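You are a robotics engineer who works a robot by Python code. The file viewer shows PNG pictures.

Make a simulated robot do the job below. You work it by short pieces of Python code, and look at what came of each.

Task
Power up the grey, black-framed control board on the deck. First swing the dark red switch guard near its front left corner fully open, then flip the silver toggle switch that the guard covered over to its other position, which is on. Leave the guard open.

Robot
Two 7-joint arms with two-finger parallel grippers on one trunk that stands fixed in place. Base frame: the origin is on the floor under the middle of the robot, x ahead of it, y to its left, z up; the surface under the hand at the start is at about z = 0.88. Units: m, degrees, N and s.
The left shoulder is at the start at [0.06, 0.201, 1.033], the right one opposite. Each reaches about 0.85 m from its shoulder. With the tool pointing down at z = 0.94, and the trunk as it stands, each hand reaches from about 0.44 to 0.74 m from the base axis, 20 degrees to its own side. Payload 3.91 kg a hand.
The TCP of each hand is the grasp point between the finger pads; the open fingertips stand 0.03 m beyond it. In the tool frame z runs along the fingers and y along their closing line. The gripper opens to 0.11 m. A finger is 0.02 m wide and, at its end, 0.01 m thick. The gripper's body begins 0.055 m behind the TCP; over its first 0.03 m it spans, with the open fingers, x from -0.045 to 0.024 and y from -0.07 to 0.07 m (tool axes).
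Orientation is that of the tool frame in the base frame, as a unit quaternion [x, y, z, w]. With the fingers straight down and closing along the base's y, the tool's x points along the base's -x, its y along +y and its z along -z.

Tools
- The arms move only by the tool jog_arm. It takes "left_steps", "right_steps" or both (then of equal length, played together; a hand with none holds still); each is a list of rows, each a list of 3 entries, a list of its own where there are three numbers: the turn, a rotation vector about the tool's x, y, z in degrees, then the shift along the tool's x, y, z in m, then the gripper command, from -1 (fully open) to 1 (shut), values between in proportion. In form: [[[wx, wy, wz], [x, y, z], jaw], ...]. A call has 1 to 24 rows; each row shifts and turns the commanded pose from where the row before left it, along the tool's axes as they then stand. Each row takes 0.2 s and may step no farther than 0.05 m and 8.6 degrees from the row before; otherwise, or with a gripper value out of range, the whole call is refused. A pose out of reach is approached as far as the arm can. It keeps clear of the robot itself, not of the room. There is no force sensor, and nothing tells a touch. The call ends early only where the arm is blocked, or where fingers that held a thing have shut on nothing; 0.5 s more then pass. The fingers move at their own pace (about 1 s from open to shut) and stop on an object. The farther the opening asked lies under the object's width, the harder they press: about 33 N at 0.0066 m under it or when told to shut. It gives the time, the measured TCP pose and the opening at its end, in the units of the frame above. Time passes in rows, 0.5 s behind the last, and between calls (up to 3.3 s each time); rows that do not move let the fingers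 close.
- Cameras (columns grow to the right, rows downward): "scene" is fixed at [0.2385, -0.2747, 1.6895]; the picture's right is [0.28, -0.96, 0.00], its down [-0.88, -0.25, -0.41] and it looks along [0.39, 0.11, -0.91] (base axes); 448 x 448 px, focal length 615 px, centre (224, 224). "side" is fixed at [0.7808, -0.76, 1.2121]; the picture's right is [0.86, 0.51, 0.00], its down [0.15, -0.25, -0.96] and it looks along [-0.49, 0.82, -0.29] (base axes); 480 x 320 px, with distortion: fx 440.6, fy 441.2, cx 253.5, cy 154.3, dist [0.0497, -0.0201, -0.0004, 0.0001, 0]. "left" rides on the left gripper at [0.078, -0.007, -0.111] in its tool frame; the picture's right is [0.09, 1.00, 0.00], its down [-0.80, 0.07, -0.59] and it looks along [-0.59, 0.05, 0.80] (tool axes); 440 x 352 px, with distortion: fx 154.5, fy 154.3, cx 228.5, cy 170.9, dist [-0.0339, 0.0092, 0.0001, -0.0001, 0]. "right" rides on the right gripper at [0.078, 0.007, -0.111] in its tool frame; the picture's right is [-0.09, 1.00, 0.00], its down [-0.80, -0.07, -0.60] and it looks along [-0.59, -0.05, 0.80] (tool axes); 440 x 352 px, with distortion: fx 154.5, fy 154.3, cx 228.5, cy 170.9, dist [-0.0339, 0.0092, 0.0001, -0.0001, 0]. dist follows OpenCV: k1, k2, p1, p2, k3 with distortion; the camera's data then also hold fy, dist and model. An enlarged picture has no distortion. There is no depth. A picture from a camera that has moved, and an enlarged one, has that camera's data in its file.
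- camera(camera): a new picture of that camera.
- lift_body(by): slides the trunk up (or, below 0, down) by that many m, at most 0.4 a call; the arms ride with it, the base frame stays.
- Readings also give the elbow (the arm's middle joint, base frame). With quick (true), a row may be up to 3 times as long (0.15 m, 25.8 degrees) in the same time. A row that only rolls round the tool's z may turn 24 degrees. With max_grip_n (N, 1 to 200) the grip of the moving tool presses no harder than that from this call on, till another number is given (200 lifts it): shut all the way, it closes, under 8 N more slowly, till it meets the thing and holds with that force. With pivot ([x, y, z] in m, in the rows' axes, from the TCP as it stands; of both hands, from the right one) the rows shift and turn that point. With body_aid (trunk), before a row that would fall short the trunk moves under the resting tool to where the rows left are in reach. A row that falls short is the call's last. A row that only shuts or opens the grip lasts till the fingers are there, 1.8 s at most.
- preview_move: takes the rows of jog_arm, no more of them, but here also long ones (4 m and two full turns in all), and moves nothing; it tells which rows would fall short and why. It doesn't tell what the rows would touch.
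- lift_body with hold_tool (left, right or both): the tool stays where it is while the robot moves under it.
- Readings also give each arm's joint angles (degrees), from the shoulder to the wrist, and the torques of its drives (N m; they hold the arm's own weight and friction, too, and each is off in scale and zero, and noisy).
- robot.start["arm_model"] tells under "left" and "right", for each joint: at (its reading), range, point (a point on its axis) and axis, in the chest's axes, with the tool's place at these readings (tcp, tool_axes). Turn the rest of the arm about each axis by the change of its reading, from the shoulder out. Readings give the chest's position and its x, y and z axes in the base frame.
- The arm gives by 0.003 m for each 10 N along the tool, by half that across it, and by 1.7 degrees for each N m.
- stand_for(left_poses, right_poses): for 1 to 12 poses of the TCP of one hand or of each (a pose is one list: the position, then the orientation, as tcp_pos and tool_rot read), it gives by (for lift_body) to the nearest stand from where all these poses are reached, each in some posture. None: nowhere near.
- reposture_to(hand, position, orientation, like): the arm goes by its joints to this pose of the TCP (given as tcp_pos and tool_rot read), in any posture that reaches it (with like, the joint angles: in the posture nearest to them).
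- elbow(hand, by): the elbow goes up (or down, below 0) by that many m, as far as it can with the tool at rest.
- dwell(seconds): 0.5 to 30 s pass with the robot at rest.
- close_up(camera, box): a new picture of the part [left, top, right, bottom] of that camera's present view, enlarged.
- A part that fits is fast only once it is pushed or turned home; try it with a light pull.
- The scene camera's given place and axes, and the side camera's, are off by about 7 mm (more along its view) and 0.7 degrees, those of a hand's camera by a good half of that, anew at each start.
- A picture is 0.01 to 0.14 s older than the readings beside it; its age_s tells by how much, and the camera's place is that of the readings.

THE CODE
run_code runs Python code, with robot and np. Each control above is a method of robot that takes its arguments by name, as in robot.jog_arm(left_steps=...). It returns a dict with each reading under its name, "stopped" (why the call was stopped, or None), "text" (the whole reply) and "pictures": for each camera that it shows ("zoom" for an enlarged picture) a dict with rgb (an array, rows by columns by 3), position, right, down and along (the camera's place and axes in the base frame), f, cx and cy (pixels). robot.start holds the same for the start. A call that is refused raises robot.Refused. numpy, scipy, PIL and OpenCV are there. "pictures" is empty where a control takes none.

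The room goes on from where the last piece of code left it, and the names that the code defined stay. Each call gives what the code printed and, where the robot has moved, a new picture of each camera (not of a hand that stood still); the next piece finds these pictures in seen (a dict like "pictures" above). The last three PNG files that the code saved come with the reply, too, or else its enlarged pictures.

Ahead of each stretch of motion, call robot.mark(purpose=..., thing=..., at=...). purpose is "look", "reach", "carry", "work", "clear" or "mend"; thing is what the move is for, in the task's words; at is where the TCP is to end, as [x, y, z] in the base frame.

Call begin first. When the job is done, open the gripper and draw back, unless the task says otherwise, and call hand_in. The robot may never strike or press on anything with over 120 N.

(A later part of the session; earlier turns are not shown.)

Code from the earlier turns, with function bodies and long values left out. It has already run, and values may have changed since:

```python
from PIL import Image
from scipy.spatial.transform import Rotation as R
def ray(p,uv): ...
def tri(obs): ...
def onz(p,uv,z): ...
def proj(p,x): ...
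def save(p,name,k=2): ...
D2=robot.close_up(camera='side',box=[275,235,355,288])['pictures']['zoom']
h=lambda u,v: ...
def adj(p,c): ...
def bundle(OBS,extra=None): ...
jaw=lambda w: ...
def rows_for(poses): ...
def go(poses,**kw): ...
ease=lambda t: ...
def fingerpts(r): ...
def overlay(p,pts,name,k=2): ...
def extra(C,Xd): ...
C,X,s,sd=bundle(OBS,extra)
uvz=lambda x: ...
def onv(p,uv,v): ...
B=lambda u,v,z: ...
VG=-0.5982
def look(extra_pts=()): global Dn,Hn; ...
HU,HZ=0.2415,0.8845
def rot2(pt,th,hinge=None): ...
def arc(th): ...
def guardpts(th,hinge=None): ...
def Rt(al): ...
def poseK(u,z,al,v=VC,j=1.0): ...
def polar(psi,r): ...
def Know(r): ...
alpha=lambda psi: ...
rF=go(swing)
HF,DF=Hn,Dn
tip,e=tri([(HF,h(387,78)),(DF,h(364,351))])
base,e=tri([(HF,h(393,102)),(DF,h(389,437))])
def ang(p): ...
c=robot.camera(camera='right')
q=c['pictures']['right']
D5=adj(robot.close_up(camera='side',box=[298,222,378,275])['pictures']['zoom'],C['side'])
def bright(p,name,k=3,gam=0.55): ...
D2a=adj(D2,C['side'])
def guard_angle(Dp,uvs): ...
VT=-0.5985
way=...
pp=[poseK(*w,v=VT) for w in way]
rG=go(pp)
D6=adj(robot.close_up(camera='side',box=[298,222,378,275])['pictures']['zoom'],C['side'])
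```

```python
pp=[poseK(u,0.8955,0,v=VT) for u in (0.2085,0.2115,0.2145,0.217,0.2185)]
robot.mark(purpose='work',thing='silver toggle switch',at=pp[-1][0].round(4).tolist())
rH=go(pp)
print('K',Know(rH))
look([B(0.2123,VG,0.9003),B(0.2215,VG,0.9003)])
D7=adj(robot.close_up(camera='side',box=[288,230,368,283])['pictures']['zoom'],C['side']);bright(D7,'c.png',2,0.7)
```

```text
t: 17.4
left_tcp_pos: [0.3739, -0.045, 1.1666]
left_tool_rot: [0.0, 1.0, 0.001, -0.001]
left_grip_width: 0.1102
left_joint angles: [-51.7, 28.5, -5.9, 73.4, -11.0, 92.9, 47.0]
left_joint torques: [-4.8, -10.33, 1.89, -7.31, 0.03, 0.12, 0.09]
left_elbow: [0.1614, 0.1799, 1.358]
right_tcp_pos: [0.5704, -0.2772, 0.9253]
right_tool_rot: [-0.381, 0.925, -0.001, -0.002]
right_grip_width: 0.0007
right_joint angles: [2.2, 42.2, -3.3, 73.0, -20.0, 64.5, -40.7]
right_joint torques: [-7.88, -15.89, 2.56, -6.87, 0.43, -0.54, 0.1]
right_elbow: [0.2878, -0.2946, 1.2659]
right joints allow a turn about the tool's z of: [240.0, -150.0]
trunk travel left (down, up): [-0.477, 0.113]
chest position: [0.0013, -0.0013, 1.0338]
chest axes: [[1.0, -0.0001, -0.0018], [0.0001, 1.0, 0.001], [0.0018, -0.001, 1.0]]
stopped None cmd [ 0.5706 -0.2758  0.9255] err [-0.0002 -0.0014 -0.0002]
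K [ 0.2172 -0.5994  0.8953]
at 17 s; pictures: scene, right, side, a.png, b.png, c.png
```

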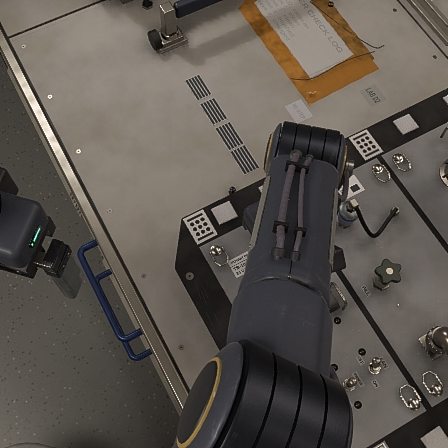

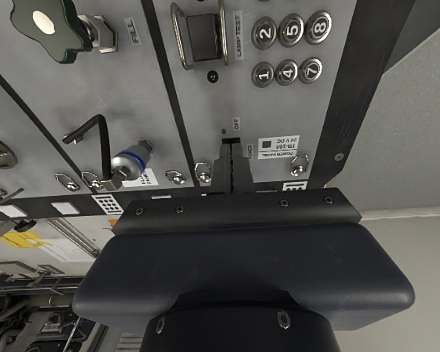

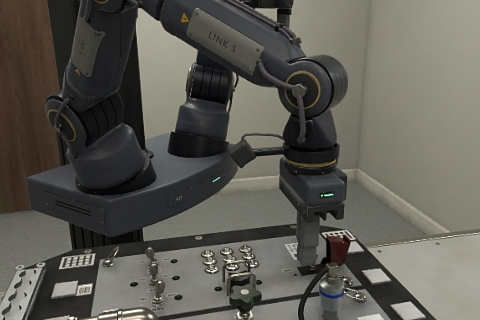

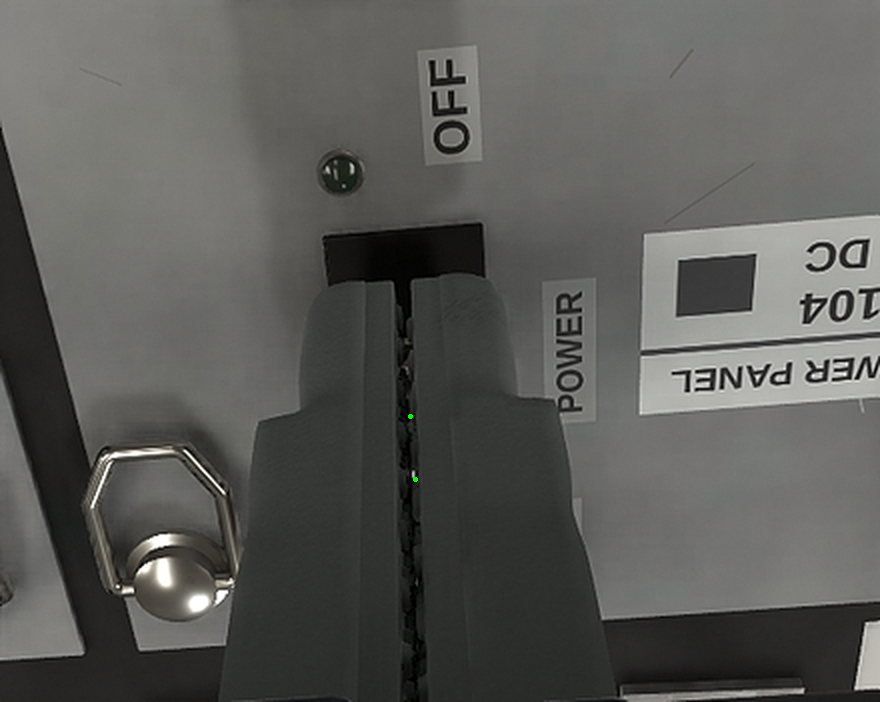

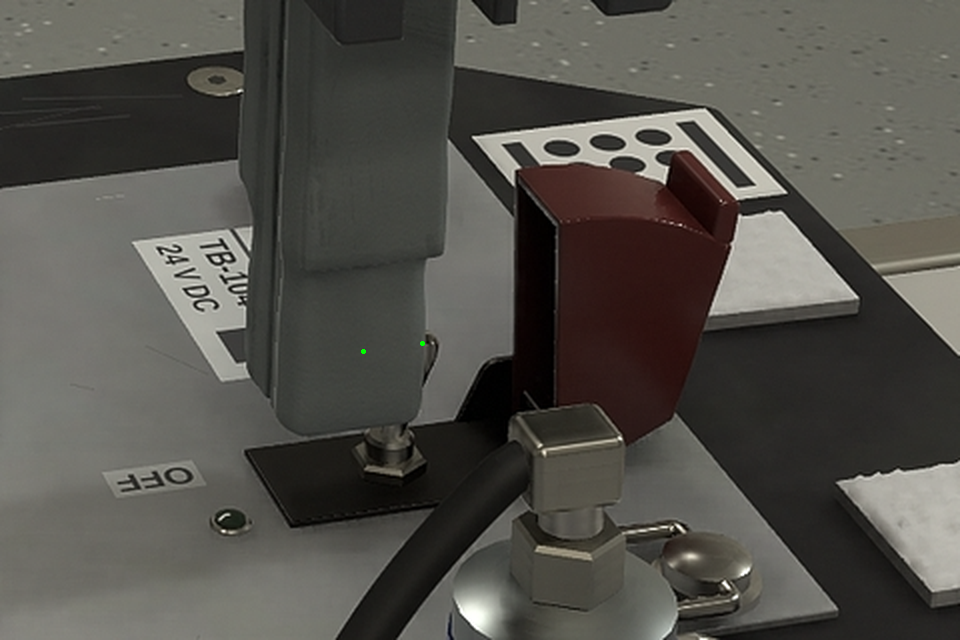

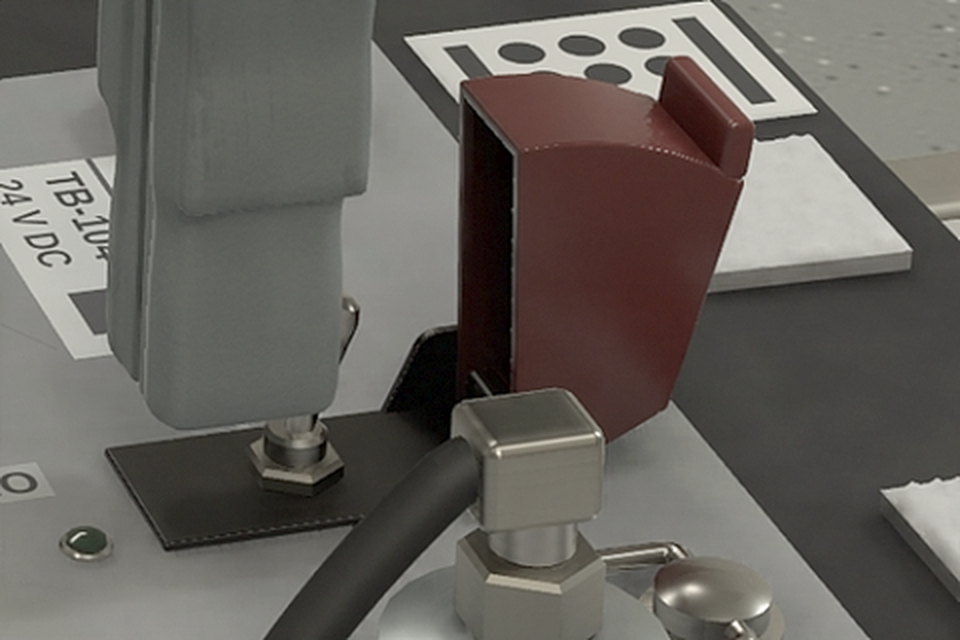

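```python
way=[(0.214,0.897,1),(0.208,0.906,1),(0.202,0.925,1),(0.196,0.950,0.5),(0.190,0.975,0),(0.185,0.997,-0.5),(0.182,1.012,-1),(0.181,1.018,-1)]
pp=[poseK(u,z,0,v=VT,j=float(j)) for u,z,j in way]
robot.mark(purpose='clear',thing='silver toggle switch',at=pp[-1][0].round(4).tolist())
rI=go(pp)
D8=adj(robot.close_up(camera='side',box=[288,230,368,283])['pictures']['zoom'],C['side']);bright(D8,'a.png',2,0.8)
q=adj(robot.camera(camera='right')['pictures']['right'],C['right']);c=proj(q,B(0.22,VG,0.895));print(c)
H8=adj(robot.close_up(camera='right',box=[int(c[0]-37),int(c[1]-30),int(c[0]+38),int(c[1]+30)])['pictures']['zoom'],C['right']);save(H8,'b.png')
save(robot.close_up(camera='side',box=[90,200,390,320])['pictures']['zoom'],'c.png')
```

```text
t: 19.2
left_tcp_pos: [0.3742, -0.0447, 1.1665]
left_tool_rot: [0.0, 1.0, 0.001, -0.001]
left_grip_width: 0.1102
left_joint angles: [-51.6, 28.6, -5.9, 73.4, -11.0, 92.9, 47.0]
left_joint torques: [-4.85, -10.47, 1.85, -7.15, 0.04, 0.08, 0.1]
left_elbow: [0.1614, 0.1799, 1.358]
right_tcp_pos: [0.5438, -0.3035, 1.0447]
right_tool_rot: [-0.381, 0.925, 0.0, 0.003]
right_grip_width: 0.1101
right_joint angles: [1.0, 30.7, -2.4, 68.5, -18.9, 79.9, -44.8]
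right_joint torques: [-5.33, -13.97, 1.67, -6.44, 0.13, 0.07, -0.03]
right_elbow: [0.2318, -0.304, 1.3065]
right joints allow a turn about the tool's z of: [240.0, -140.0]
trunk travel left (down, up): [-0.477, 0.113]
chest position: [0.0014, -0.0011, 1.0338]
chest axes: [[1.0, 0.0, -0.0018], [0.0, 1.0, 0.0008], [0.0018, -0.0008, 1.0]]
stopped None cmd [ 0.5441 -0.3023  1.048 ] err [-0.0003 -0.0012 -0.0033]
[232.0476 142.3334]
at 19 s; pictures: scene, right, side, a.png, b.png, c.png
```

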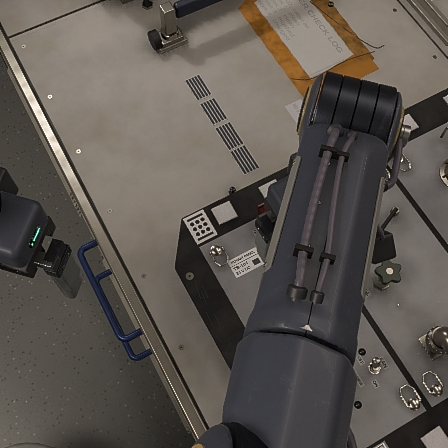

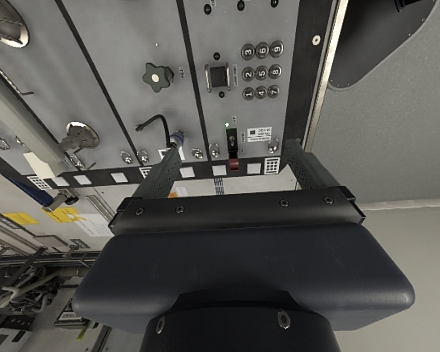

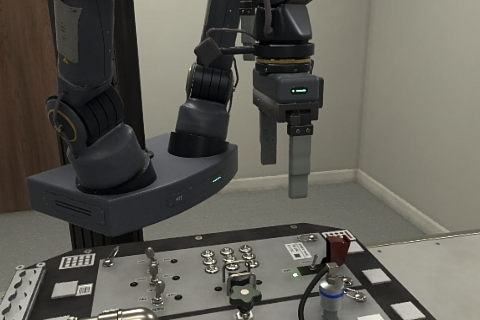

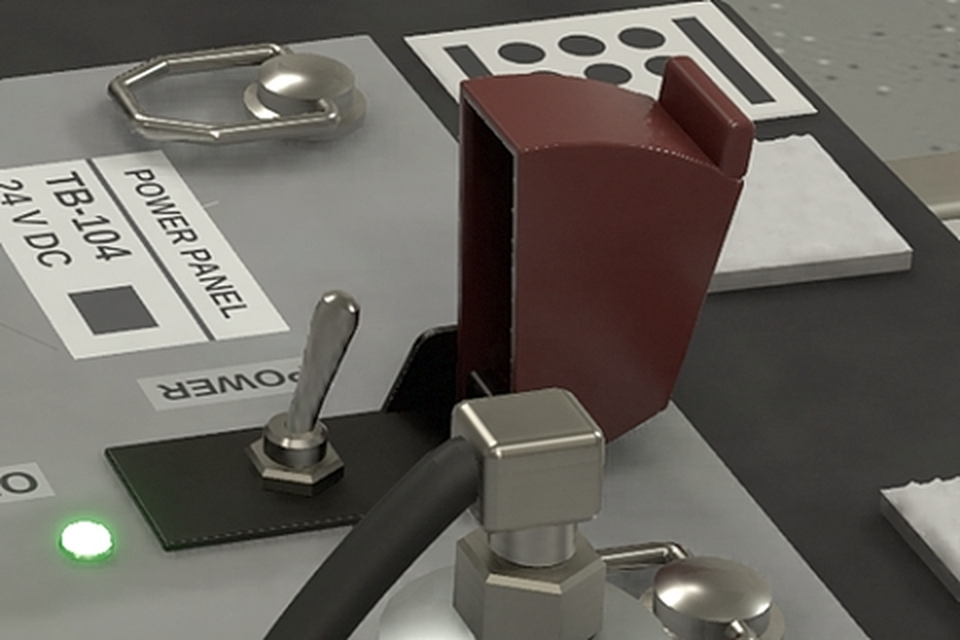

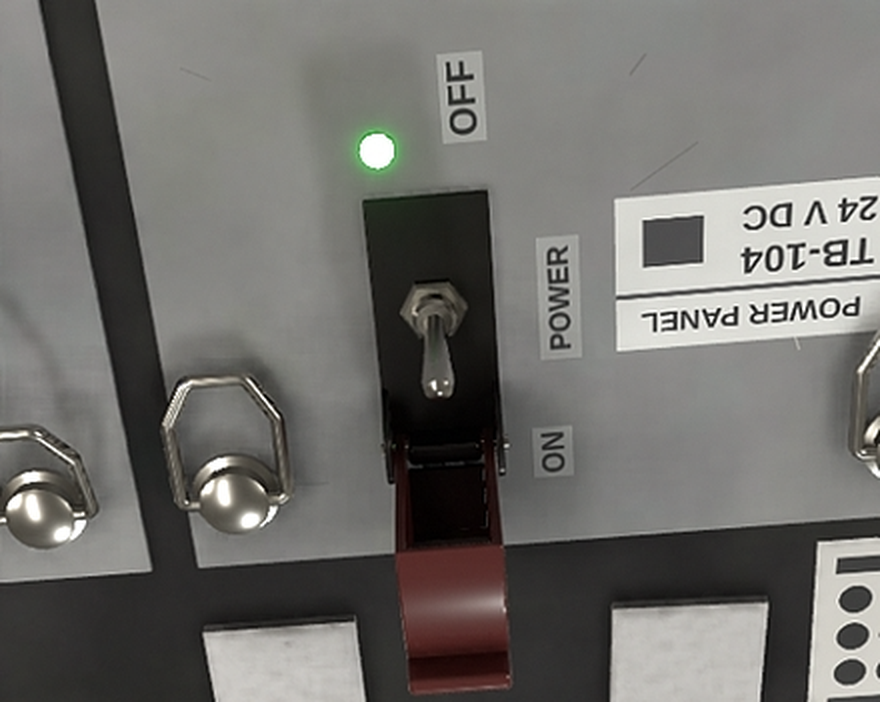

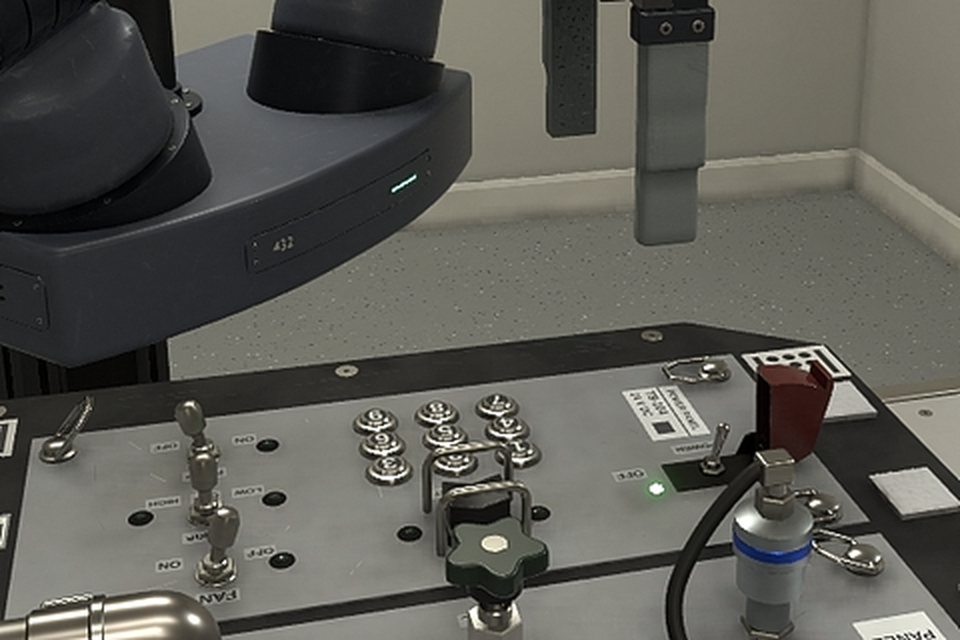

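Request:
hand_in()

```text
Handed in.
```

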